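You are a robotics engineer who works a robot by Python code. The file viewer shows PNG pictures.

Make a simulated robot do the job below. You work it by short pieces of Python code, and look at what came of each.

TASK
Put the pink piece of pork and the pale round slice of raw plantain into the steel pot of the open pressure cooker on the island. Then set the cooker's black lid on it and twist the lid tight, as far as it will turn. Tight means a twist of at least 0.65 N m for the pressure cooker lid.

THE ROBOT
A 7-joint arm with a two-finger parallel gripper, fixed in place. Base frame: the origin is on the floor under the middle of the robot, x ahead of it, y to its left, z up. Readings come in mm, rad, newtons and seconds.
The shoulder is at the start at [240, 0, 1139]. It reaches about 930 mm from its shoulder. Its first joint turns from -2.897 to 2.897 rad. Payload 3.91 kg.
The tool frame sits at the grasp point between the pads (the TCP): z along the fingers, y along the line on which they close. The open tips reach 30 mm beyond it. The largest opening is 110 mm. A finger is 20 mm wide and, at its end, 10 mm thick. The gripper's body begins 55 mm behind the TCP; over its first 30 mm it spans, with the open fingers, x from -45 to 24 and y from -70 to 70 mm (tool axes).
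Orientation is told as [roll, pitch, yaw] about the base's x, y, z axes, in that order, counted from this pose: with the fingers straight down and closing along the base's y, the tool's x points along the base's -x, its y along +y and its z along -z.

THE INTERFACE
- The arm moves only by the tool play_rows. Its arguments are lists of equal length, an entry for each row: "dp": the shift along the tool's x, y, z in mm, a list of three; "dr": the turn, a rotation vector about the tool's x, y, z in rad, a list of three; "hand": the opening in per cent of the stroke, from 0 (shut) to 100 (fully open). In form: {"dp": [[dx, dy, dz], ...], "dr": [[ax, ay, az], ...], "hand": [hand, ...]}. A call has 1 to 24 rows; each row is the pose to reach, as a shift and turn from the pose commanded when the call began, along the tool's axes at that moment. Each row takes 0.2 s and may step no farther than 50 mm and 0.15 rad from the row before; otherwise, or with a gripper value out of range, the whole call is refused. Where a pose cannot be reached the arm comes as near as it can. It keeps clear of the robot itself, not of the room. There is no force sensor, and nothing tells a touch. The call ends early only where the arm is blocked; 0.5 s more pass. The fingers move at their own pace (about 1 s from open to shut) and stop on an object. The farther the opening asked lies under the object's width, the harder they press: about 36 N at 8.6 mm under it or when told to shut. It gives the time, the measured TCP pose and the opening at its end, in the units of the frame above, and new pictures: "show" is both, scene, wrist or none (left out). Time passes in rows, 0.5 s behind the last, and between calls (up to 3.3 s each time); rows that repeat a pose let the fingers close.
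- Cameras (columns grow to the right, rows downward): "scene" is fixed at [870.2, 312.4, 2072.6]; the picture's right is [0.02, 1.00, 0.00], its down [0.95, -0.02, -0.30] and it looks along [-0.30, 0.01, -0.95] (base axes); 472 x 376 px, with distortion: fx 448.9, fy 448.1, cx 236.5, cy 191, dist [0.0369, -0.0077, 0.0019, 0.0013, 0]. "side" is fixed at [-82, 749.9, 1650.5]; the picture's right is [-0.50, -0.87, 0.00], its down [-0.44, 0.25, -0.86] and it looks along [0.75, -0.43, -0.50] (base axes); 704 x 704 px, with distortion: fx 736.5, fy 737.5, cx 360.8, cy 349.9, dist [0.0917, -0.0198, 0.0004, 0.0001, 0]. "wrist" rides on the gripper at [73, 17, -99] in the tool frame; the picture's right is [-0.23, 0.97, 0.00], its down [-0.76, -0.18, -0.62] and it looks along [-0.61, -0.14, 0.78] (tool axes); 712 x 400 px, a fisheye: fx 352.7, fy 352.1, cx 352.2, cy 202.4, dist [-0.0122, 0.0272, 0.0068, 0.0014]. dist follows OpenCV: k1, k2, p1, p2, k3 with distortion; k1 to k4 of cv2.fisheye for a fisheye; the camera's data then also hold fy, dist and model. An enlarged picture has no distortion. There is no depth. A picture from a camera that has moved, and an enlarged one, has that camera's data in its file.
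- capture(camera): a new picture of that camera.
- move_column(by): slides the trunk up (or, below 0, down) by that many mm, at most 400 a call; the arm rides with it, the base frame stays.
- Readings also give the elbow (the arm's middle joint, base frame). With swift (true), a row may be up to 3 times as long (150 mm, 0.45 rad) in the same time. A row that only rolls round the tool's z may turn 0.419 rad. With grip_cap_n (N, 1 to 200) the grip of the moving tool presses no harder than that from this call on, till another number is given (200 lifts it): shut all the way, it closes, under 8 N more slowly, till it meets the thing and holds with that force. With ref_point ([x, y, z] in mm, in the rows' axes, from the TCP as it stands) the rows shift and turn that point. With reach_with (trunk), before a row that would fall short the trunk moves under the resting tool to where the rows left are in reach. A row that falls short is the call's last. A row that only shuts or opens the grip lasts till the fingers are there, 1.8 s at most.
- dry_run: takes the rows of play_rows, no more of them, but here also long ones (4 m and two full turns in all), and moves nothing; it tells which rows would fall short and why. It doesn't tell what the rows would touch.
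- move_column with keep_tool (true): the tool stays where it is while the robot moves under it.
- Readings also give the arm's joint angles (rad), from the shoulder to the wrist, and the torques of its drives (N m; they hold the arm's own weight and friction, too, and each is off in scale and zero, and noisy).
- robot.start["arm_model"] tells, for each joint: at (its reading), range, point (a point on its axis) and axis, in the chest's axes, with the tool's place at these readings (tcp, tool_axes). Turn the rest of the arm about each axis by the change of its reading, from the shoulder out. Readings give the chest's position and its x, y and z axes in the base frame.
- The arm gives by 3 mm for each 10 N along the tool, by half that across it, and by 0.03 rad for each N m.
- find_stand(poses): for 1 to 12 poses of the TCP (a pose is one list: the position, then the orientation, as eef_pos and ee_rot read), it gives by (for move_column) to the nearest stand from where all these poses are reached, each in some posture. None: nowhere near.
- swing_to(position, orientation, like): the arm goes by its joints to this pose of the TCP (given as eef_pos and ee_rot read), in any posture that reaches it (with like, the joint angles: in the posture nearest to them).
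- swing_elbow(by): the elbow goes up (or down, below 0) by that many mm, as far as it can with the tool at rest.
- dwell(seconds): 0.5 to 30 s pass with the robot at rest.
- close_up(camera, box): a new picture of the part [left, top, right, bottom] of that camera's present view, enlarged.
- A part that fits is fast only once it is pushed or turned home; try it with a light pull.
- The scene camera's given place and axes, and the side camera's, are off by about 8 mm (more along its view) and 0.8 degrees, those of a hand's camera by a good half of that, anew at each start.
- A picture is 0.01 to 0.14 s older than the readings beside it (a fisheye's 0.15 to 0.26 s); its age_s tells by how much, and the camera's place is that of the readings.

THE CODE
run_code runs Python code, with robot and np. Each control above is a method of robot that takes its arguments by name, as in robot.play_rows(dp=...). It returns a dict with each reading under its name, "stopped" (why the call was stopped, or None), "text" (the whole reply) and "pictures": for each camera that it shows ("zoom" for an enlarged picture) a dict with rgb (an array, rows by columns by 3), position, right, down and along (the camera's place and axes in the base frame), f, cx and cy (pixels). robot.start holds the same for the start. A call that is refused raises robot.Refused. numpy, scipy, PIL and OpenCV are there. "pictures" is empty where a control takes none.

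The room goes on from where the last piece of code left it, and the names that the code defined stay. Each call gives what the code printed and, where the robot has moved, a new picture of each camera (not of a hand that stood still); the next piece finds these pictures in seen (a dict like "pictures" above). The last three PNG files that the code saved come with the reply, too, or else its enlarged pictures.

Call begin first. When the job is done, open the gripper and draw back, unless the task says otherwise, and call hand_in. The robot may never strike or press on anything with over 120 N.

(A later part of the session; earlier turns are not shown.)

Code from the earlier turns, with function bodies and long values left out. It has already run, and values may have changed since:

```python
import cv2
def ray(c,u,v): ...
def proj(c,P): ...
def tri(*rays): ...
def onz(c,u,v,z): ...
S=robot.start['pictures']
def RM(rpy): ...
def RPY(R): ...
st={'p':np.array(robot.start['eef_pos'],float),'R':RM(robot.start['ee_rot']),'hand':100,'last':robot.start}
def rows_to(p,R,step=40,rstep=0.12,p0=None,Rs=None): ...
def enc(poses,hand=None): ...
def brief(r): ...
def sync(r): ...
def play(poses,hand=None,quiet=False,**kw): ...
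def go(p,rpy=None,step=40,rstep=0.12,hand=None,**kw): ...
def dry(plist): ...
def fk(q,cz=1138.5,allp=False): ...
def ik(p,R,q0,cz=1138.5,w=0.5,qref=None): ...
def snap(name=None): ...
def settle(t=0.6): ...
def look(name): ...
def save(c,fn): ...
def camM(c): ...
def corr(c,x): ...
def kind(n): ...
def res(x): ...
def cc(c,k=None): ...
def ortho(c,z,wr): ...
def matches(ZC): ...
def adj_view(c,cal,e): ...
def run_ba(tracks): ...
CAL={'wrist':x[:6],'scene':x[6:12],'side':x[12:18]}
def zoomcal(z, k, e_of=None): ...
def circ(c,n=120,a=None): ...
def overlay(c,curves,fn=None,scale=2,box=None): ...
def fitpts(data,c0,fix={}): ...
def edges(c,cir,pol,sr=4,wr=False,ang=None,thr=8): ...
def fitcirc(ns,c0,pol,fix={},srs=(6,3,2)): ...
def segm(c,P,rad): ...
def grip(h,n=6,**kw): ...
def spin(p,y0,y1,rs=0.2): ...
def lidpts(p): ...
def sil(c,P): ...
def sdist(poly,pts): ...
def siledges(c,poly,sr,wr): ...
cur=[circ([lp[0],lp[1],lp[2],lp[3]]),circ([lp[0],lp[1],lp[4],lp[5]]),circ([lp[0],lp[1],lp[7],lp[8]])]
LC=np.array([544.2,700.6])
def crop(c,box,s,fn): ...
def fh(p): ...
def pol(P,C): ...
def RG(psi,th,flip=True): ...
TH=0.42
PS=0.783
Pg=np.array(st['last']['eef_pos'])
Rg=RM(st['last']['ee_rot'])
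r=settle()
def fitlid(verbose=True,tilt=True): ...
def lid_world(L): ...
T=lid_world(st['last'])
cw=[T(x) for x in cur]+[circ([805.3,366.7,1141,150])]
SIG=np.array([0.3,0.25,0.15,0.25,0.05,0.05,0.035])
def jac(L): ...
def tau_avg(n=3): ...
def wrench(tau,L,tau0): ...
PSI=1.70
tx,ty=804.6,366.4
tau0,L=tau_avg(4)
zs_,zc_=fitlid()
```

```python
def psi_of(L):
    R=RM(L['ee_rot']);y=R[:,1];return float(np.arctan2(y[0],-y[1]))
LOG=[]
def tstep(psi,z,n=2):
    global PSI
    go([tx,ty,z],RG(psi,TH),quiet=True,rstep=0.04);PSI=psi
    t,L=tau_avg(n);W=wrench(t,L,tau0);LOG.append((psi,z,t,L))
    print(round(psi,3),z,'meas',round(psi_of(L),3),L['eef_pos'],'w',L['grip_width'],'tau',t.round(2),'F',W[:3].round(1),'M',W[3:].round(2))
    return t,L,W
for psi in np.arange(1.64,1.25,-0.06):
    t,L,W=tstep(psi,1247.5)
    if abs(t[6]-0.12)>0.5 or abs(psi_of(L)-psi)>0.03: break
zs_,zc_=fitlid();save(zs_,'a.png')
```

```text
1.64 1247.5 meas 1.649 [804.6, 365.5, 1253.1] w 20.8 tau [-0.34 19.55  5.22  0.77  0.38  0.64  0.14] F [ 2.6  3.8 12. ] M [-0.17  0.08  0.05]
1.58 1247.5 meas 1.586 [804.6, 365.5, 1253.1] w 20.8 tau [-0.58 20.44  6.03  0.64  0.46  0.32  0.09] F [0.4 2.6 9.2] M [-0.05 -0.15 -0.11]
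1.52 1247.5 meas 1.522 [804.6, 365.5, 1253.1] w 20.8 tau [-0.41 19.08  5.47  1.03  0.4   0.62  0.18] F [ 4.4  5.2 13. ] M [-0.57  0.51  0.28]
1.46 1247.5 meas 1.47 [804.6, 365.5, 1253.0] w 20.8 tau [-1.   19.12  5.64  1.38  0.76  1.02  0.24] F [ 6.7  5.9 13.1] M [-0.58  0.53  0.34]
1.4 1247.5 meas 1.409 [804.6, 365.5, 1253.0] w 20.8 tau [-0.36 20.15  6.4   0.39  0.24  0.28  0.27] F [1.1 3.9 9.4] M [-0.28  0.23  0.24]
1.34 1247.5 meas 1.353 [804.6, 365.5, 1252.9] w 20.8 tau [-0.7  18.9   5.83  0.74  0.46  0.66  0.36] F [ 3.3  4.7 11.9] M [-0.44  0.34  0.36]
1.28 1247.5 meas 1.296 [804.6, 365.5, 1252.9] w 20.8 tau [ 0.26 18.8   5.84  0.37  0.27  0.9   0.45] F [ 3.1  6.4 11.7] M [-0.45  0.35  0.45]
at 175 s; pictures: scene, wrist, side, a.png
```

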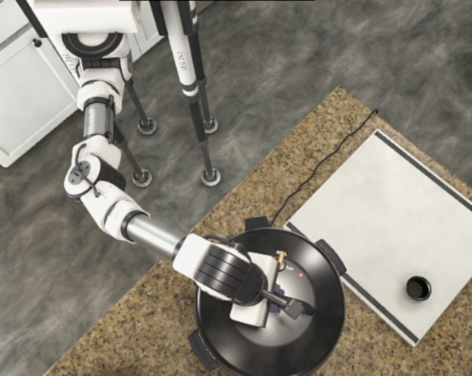

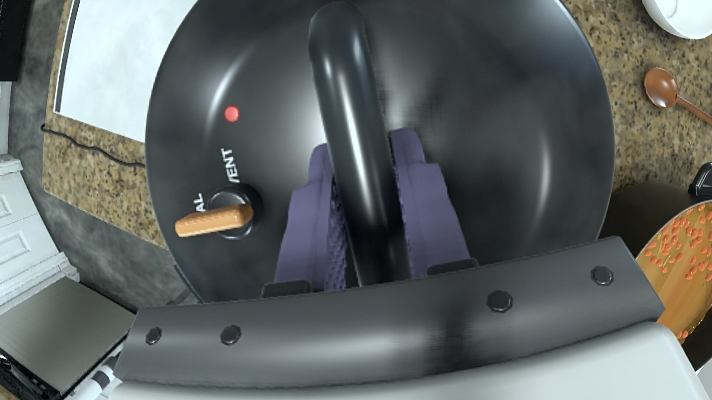

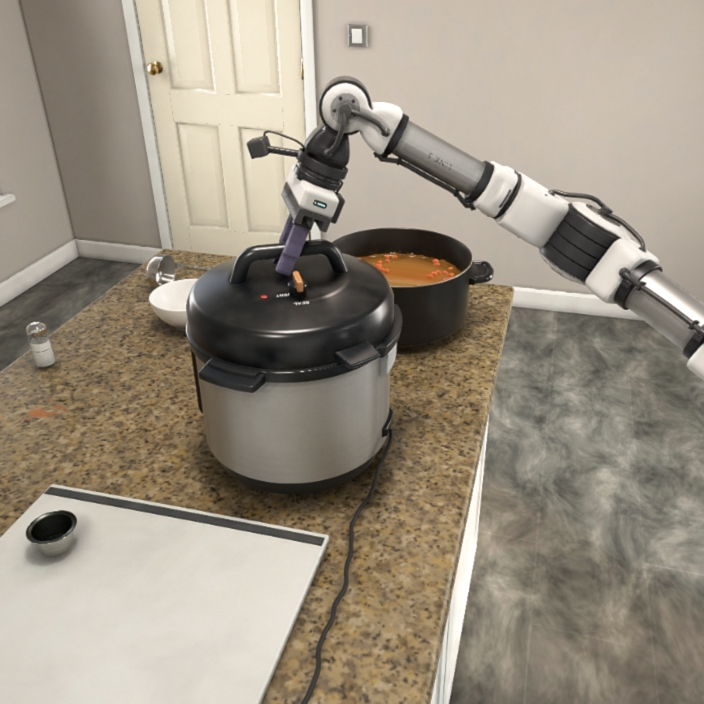

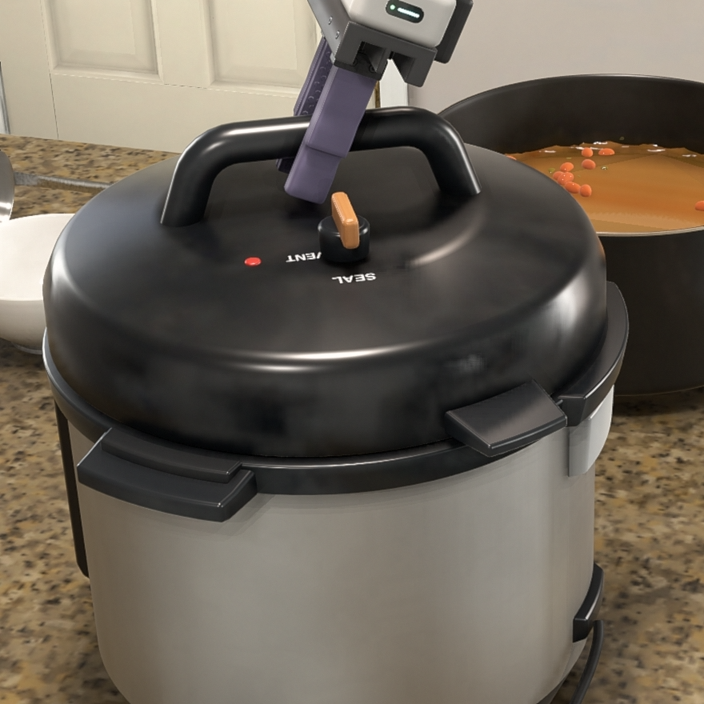

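```python
ref_side=zs_
for psi in np.arange(1.24,0.85,-0.04):
    t,L,W=tstep(psi,1247.5)
    if abs(t[6]-0.12)>0.95 or abs(psi_of(L)-psi)>0.06 or L['grip_width']>22.5: break
zs_,zc_=fitlid();save(zs_,'a.png')
```

```text
1.24 1247.5 meas 1.259 [804.6, 365.5, 1252.9] w 20.8 tau [-0.84 19.86  6.88  0.44  0.6   0.44  0.6 ] F [1.8 3.8 8.6] M [-0.3  -0.05  0.45]
1.2 1247.5 meas 1.221 [804.6, 365.5, 1252.8] w 20.8 tau [-0.49 19.87  6.88  0.47  0.25  0.22  0.57] F [2.3 4.6 9.4] M [-0.56  0.49  0.6 ]
1.16 1247.5 meas 1.179 [804.6, 365.5, 1252.8] w 20.8 tau [-1.19 19.62  6.84  0.86  0.64  0.64  0.62] F [3.4 4.3 9.2] M [-0.31  0.2   0.57]
1.12 1247.5 meas 1.145 [804.6, 365.5, 1252.8] w 20.8 tau [-0.77 18.82  6.51  0.06  0.35  0.35  0.69] F [0.1 3.1 9.5] M [-0.24 -0.06  0.55]
1.08 1247.5 meas 1.099 [804.6, 365.5, 1252.8] w 20.8 tau [-1.   18.6   6.47  0.27  0.57  0.56  0.74] F [0.9 3.2 9.7] M [-0.21 -0.15  0.57]
1.04 1247.5 meas 1.065 [804.6, 365.5, 1252.7] w 20.8 tau [-1.06 18.62  6.46  0.29  0.32  0.35  0.8 ] F [0.8 2.9 9.9] M [-0.26  0.16  0.74]
1.0 1247.5 meas 1.042 [804.6, 365.6, 1252.7] w 21.3 tau [-1.   18.49  6.39  0.02  0.35  0.52  1.16] F [0.8 2.5 9.6] M [-0.11 -0.08  1.08]
at 186 s; pictures: scene, wrist, side, a.png
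```

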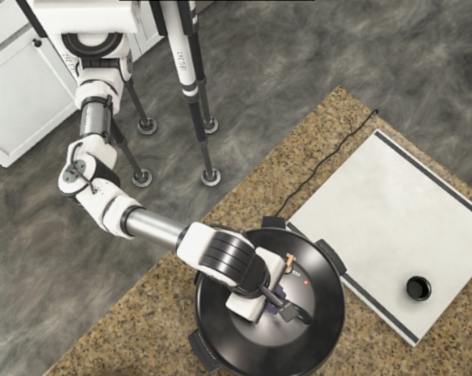

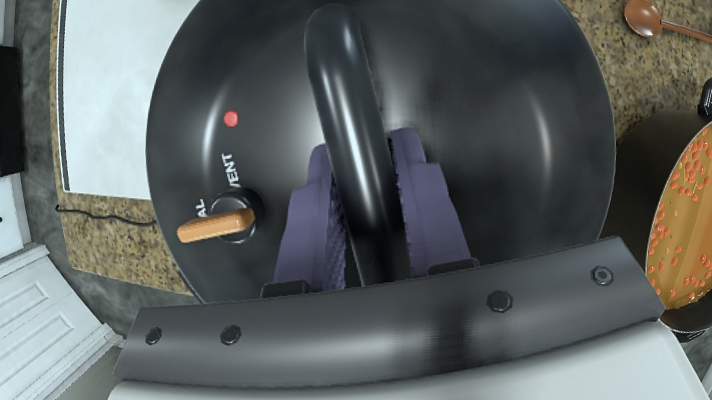

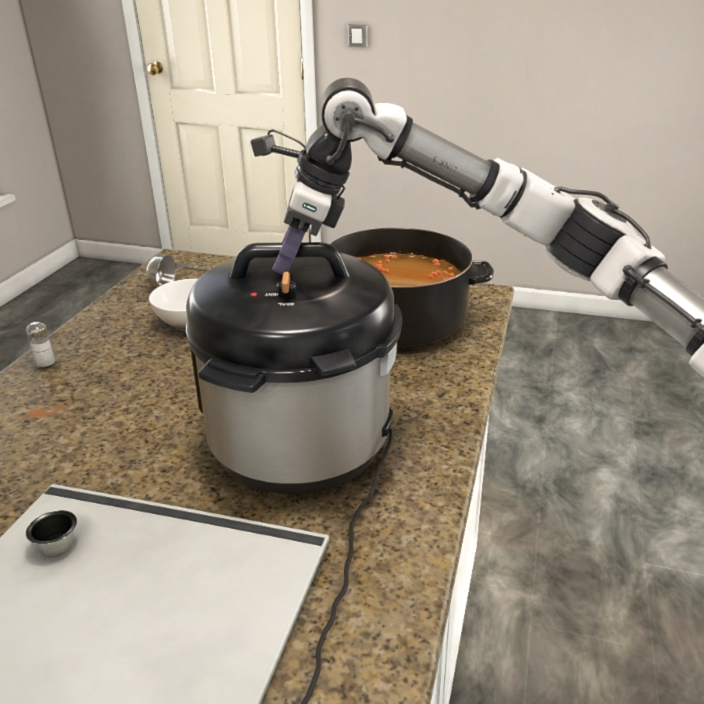

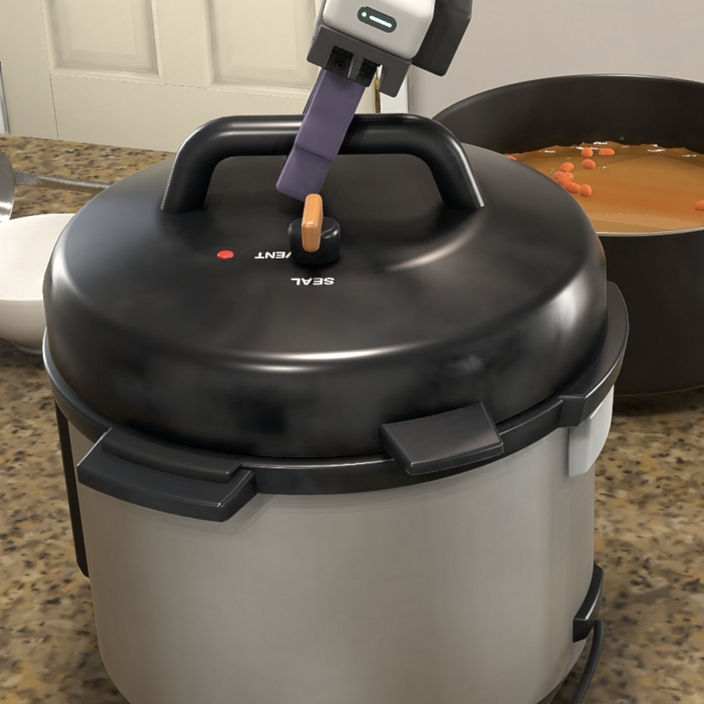

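```python
def shift(a,b,box):
    g=lambda c:c['rgb'].astype(np.float32).mean(2)
    A=g(a)[box[1]:box[3],box[0]:box[2]];B=g(b)[box[1]-15:box[3]+15,box[0]-15:box[2]+15]
    r=cv2.matchTemplate(B,A,cv2.TM_CCOEFF_NORMED);i,j=np.unravel_index(r.argmax(),r.shape)
    dj=0.5*(r[i,j-1]-r[i,j+1])/(r[i,j-1]-2*r[i,j]+r[i,j+1]) if 0<j<30 else 0;di=0.5*(r[i-1,j]-r[i+1,j])/(r[i-1,j]-2*r[i,j]+r[i+1,j]) if 0<i<30 else 0
    return round(float(j+dj-15),2),round(float(i+di-15),2),round(float(r.max()),2)
zA=zs_
t,L,W=tstep(0.97,1247.5,3)
zB,_=fitlid()
print('tab shift px',shift(zA,zB,(375,395,510,480)),'text',shift(zA,zB,(285,272,340,292)),'cooker handle vs earlier',shift(ref_side,zB,(70,420,265,525)))
save(zB,'a.png')
```

```text
0.97 1247.5 meas 1.006 [804.4, 365.3, 1252.8] w 21.9 tau [-0.69 18.67  6.32 -0.22  0.12  0.56  1.12] F [-0.4  2.3  8.9] M [ 0.12 -0.12  1.08]
tab shift px (-0.01, 0.01, 1.0) text (-0.0, -0.01, 1.0) cooker handle vs earlier (0.0, 0.0, 1.0)
at 188 s; pictures: scene, wrist, side, a.png
```

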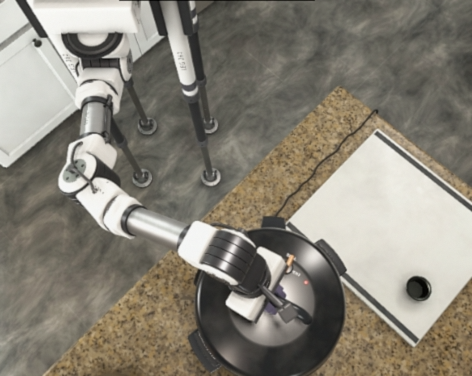

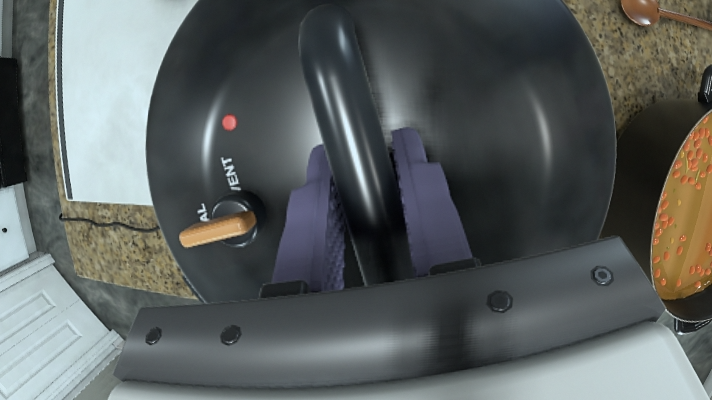

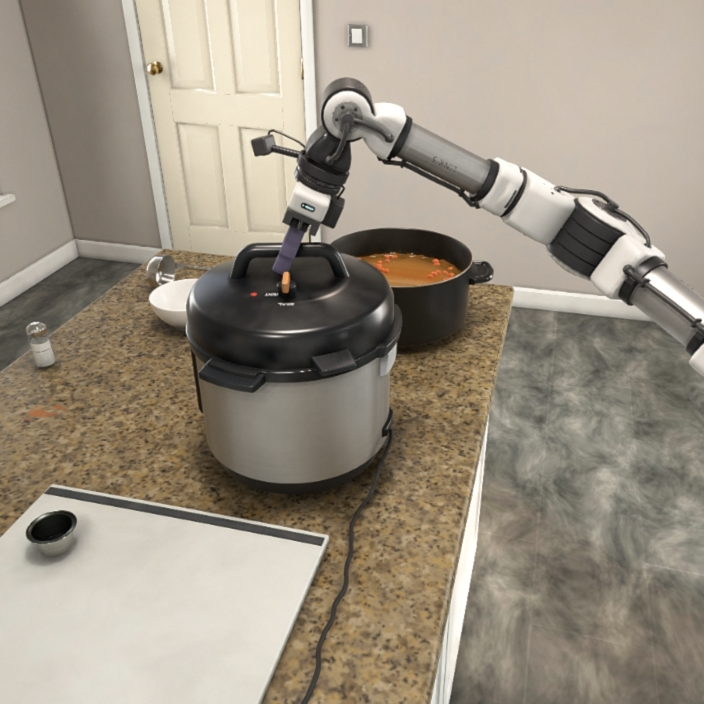

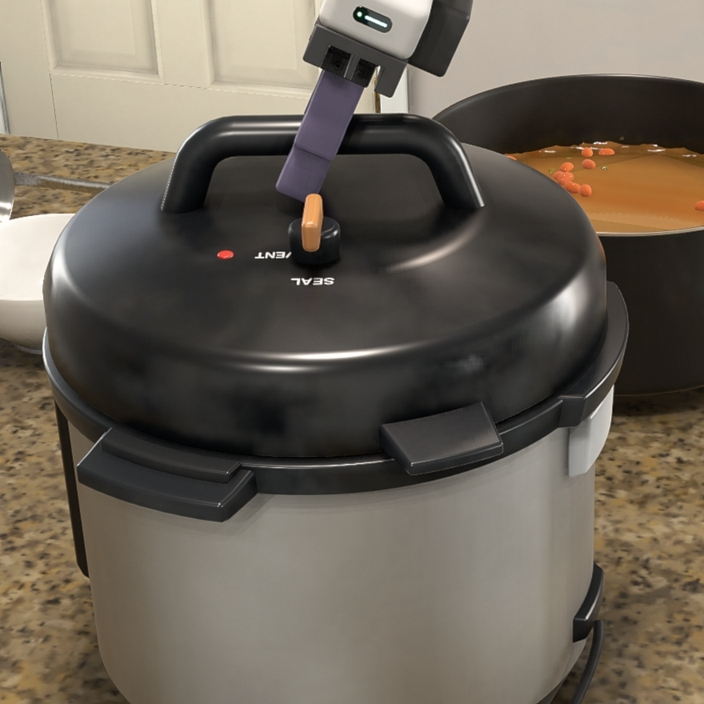

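```python
tstep(1.02,1249,1); tstep(1.06,1251,1)
t,L,W=tstep(1.06,1256.5,2)
zC,_=fitlid();print('under pull: tab',shift(zA,zC,(375,395,510,480)),'cooker',shift(ref_side,zC,(70,420,265,525)))
tstep(1.06,1251,1)
play([(st['p'],st['R'])]*6,hand=[22,28,34,40,42,42])
go(st['p']+[-8,-14,70],step=12)
zD,_=fitlid();print('after release: tab',shift(zA,zD,(375,395,510,480)),'cooker',shift(ref_side,zD,(70,420,265,525)))
save(zD,'a.png')
```

```text
1.02 1249 meas 1.045 [804.2, 365.0, 1252.8] w 21.3 tau [-1.06 20.26  7.63 -0.13  0.24 -0.05  0.66] F [-2.   1.6  5.7] M [ 0.   -0.23  0.5 ]
1.06 1251 meas 1.064 [805.4, 365.4, 1252.0] w 20.8 tau [-2.35 22.43  9.03  0.34  0.29 -0.94  0.34] F [-3.2 -1.   2. ] M [ 0.03 -0.1   0.2 ]
1.06 1256.5 meas 1.067 [805.4, 365.4, 1252.1] w 20.8 tau [-0.55 27.1  11.99 -1.06 -0.74 -2.32  0.38] F [-8.  -1.1 -6.9] M [-0.1   0.09  0.3 ]
under pull: tab (-0.04, -0.02, 1.0) cooker (-0.02, -0.01, 1.0)
1.06 1251 meas 1.067 [805.4, 365.4, 1252.1] w 20.8 tau [-1.59 22.67  8.99 -0.31 -0.18 -1.33  0.43] F [-5.4 -1.5  1.6] M [-0.01 -0.01  0.33]
t 194.3 pos [804.8, 365.7, 1250.4] rot [-0.005, 0.424, -2.08] w 46.4 stop None
   q [0.019, 1.826, -1.162, 1.045, -1.546, 1.623, 0.023] tau [-1.67, 19.92, 7.0, -0.2, 0.02, -0.44, 0.08] elbow [585.4, 27.2, 1271.3] chest 1167.6
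   err [ 0.2 -0.7 -0.6] [0.006 0.002 0.004]
t 195.9 pos [796.5, 352.0, 1321.0] rot [-0.007, 0.426, -2.079] w 46.4 stop None
   q [-0.014, 1.943, -1.129, 0.916, -1.497, 1.714, -0.026] tau [-1.42, 19.08, 6.2, -0.17, 0.02, -0.41, 0.1] elbow [572.1, 36.1, 1312.2] chest 1167.6
   err [-0.1 -0.4  0. ] [0.008 0.003 0.005]
after release: tab (0.0, 0.01, 1.0) cooker (-0.01, -0.02, 1.0)
at 196 s; pictures: scene, wrist, side, a.png
```

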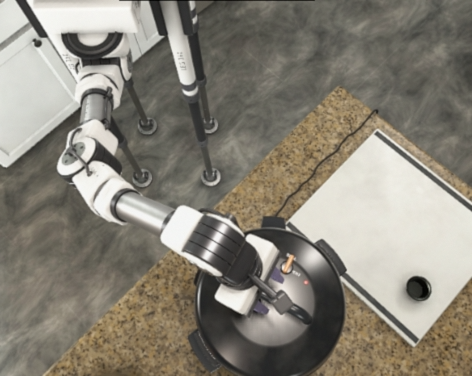

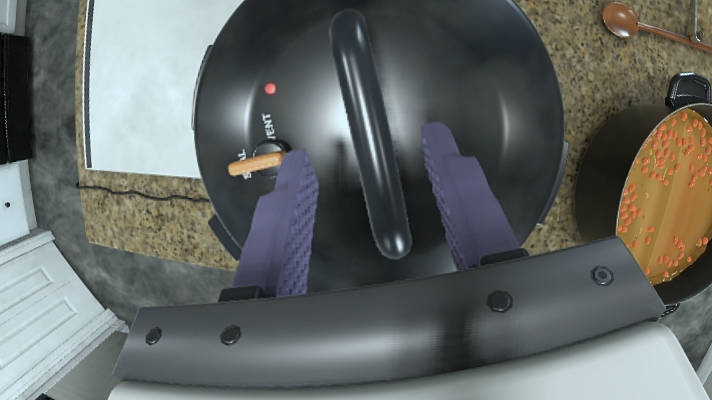

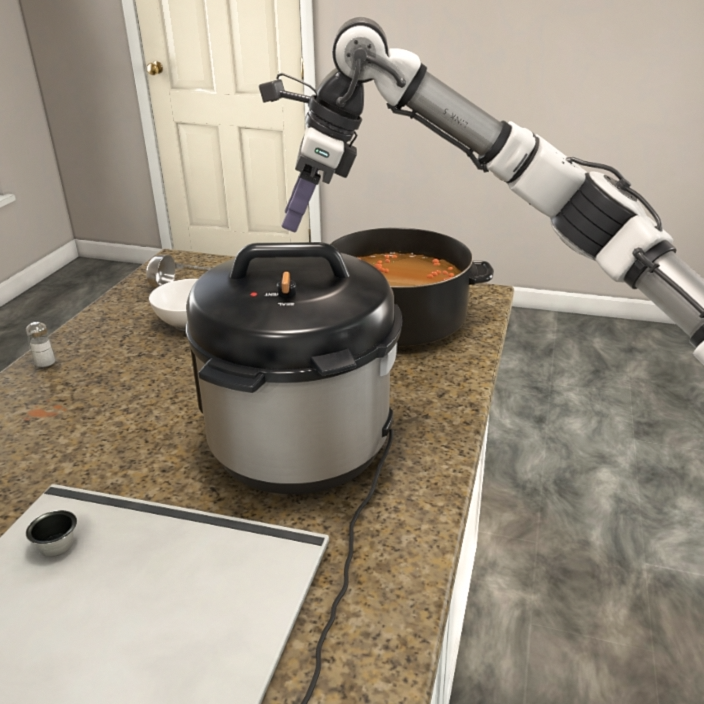

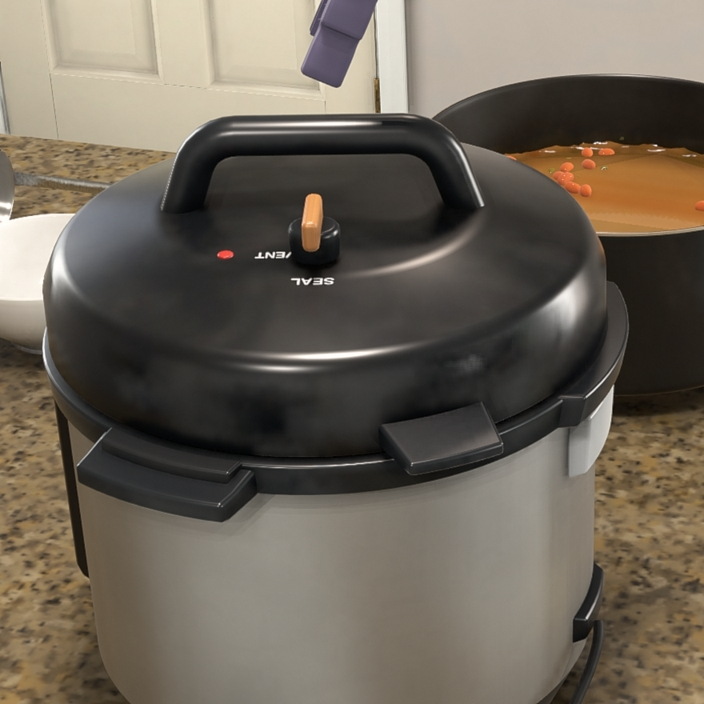

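```python
go([600,200,1330],RG(0.8,0.3),step=30,hand=100)
settle(2)
zE,_=fitlid();print('final: tab',shift(zA,zE,(375,395,510,480)))
f=robot.capture(camera='side')['pictures']['side']
for nm,b in [('cup',(24,508,80,560)),('tray',(280,525,335,570)),('cooker base',(215,440,380,495)),('soup pot',(420,245,495,300)),('shaker',(22,318,58,370)),('bowl',(146,278,185,325))]:
    print(nm,shift(S['side'],f,b))
```

```text
t 198.2 pos [600.8, 199.4, 1330.2] rot [-0.003, 0.303, -2.339] w 110.2 stop None
   q [0.548, 1.976, -0.86, 1.785, -1.154, 1.868, 0.675] tau [-1.64, 12.07, 6.45, -3.62, -0.09, -0.14, 0.08] elbow [528.4, -144.5, 1328.9] chest 1164.0
   err [ 0.8 -0.6  0.2] [ 0.004 -0.     0.003]
final: tab (-0.0, 0.0, 1.0)
cup (-0.04, -0.06, 0.99)
tray (0.01, 0.0, 1.0)
cooker base (-0.11, -0.01, 0.99)
soup pot (0.09, 0.04, 0.94)
shaker (-0.02, -0.0, 1.0)
bowl (0.0, 0.03, 1.0)
at 200 s; pictures: scene, wrist, side, 315_zoom.png, 316_zoom.png
```

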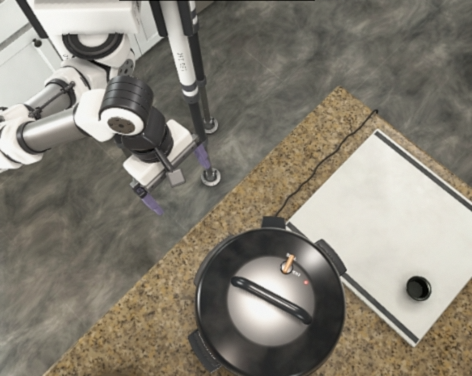

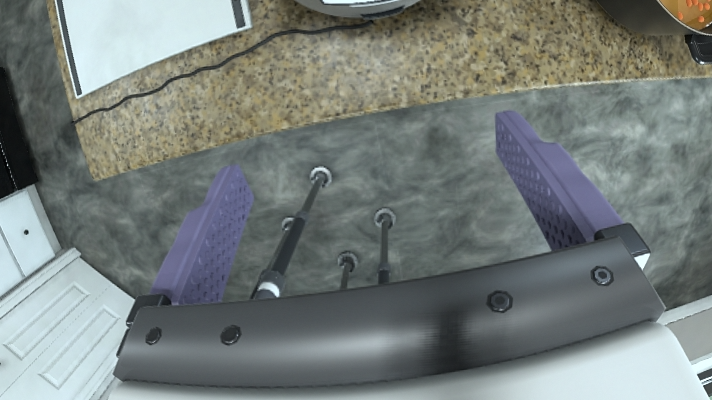

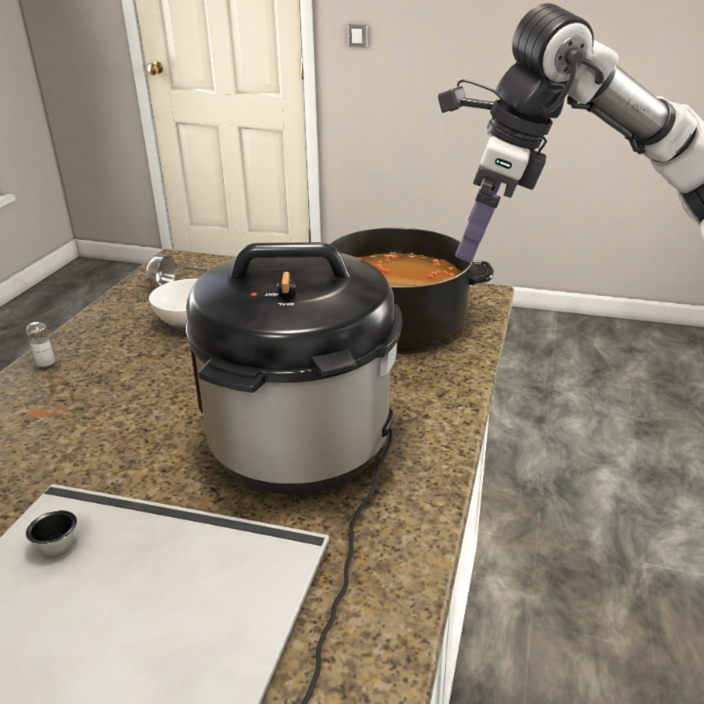

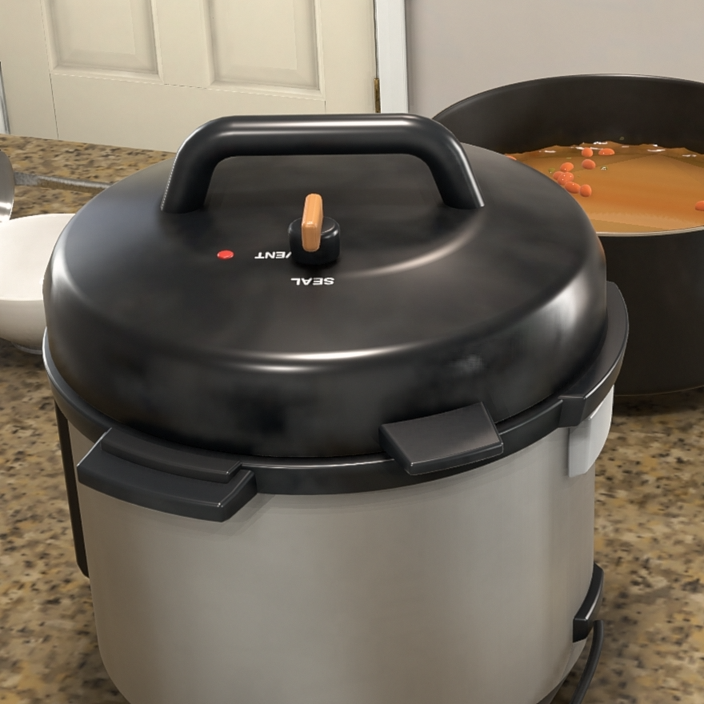

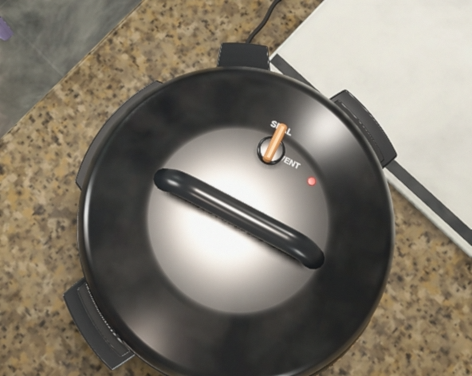

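Request:
hand_in()

```text
Handed in.
```

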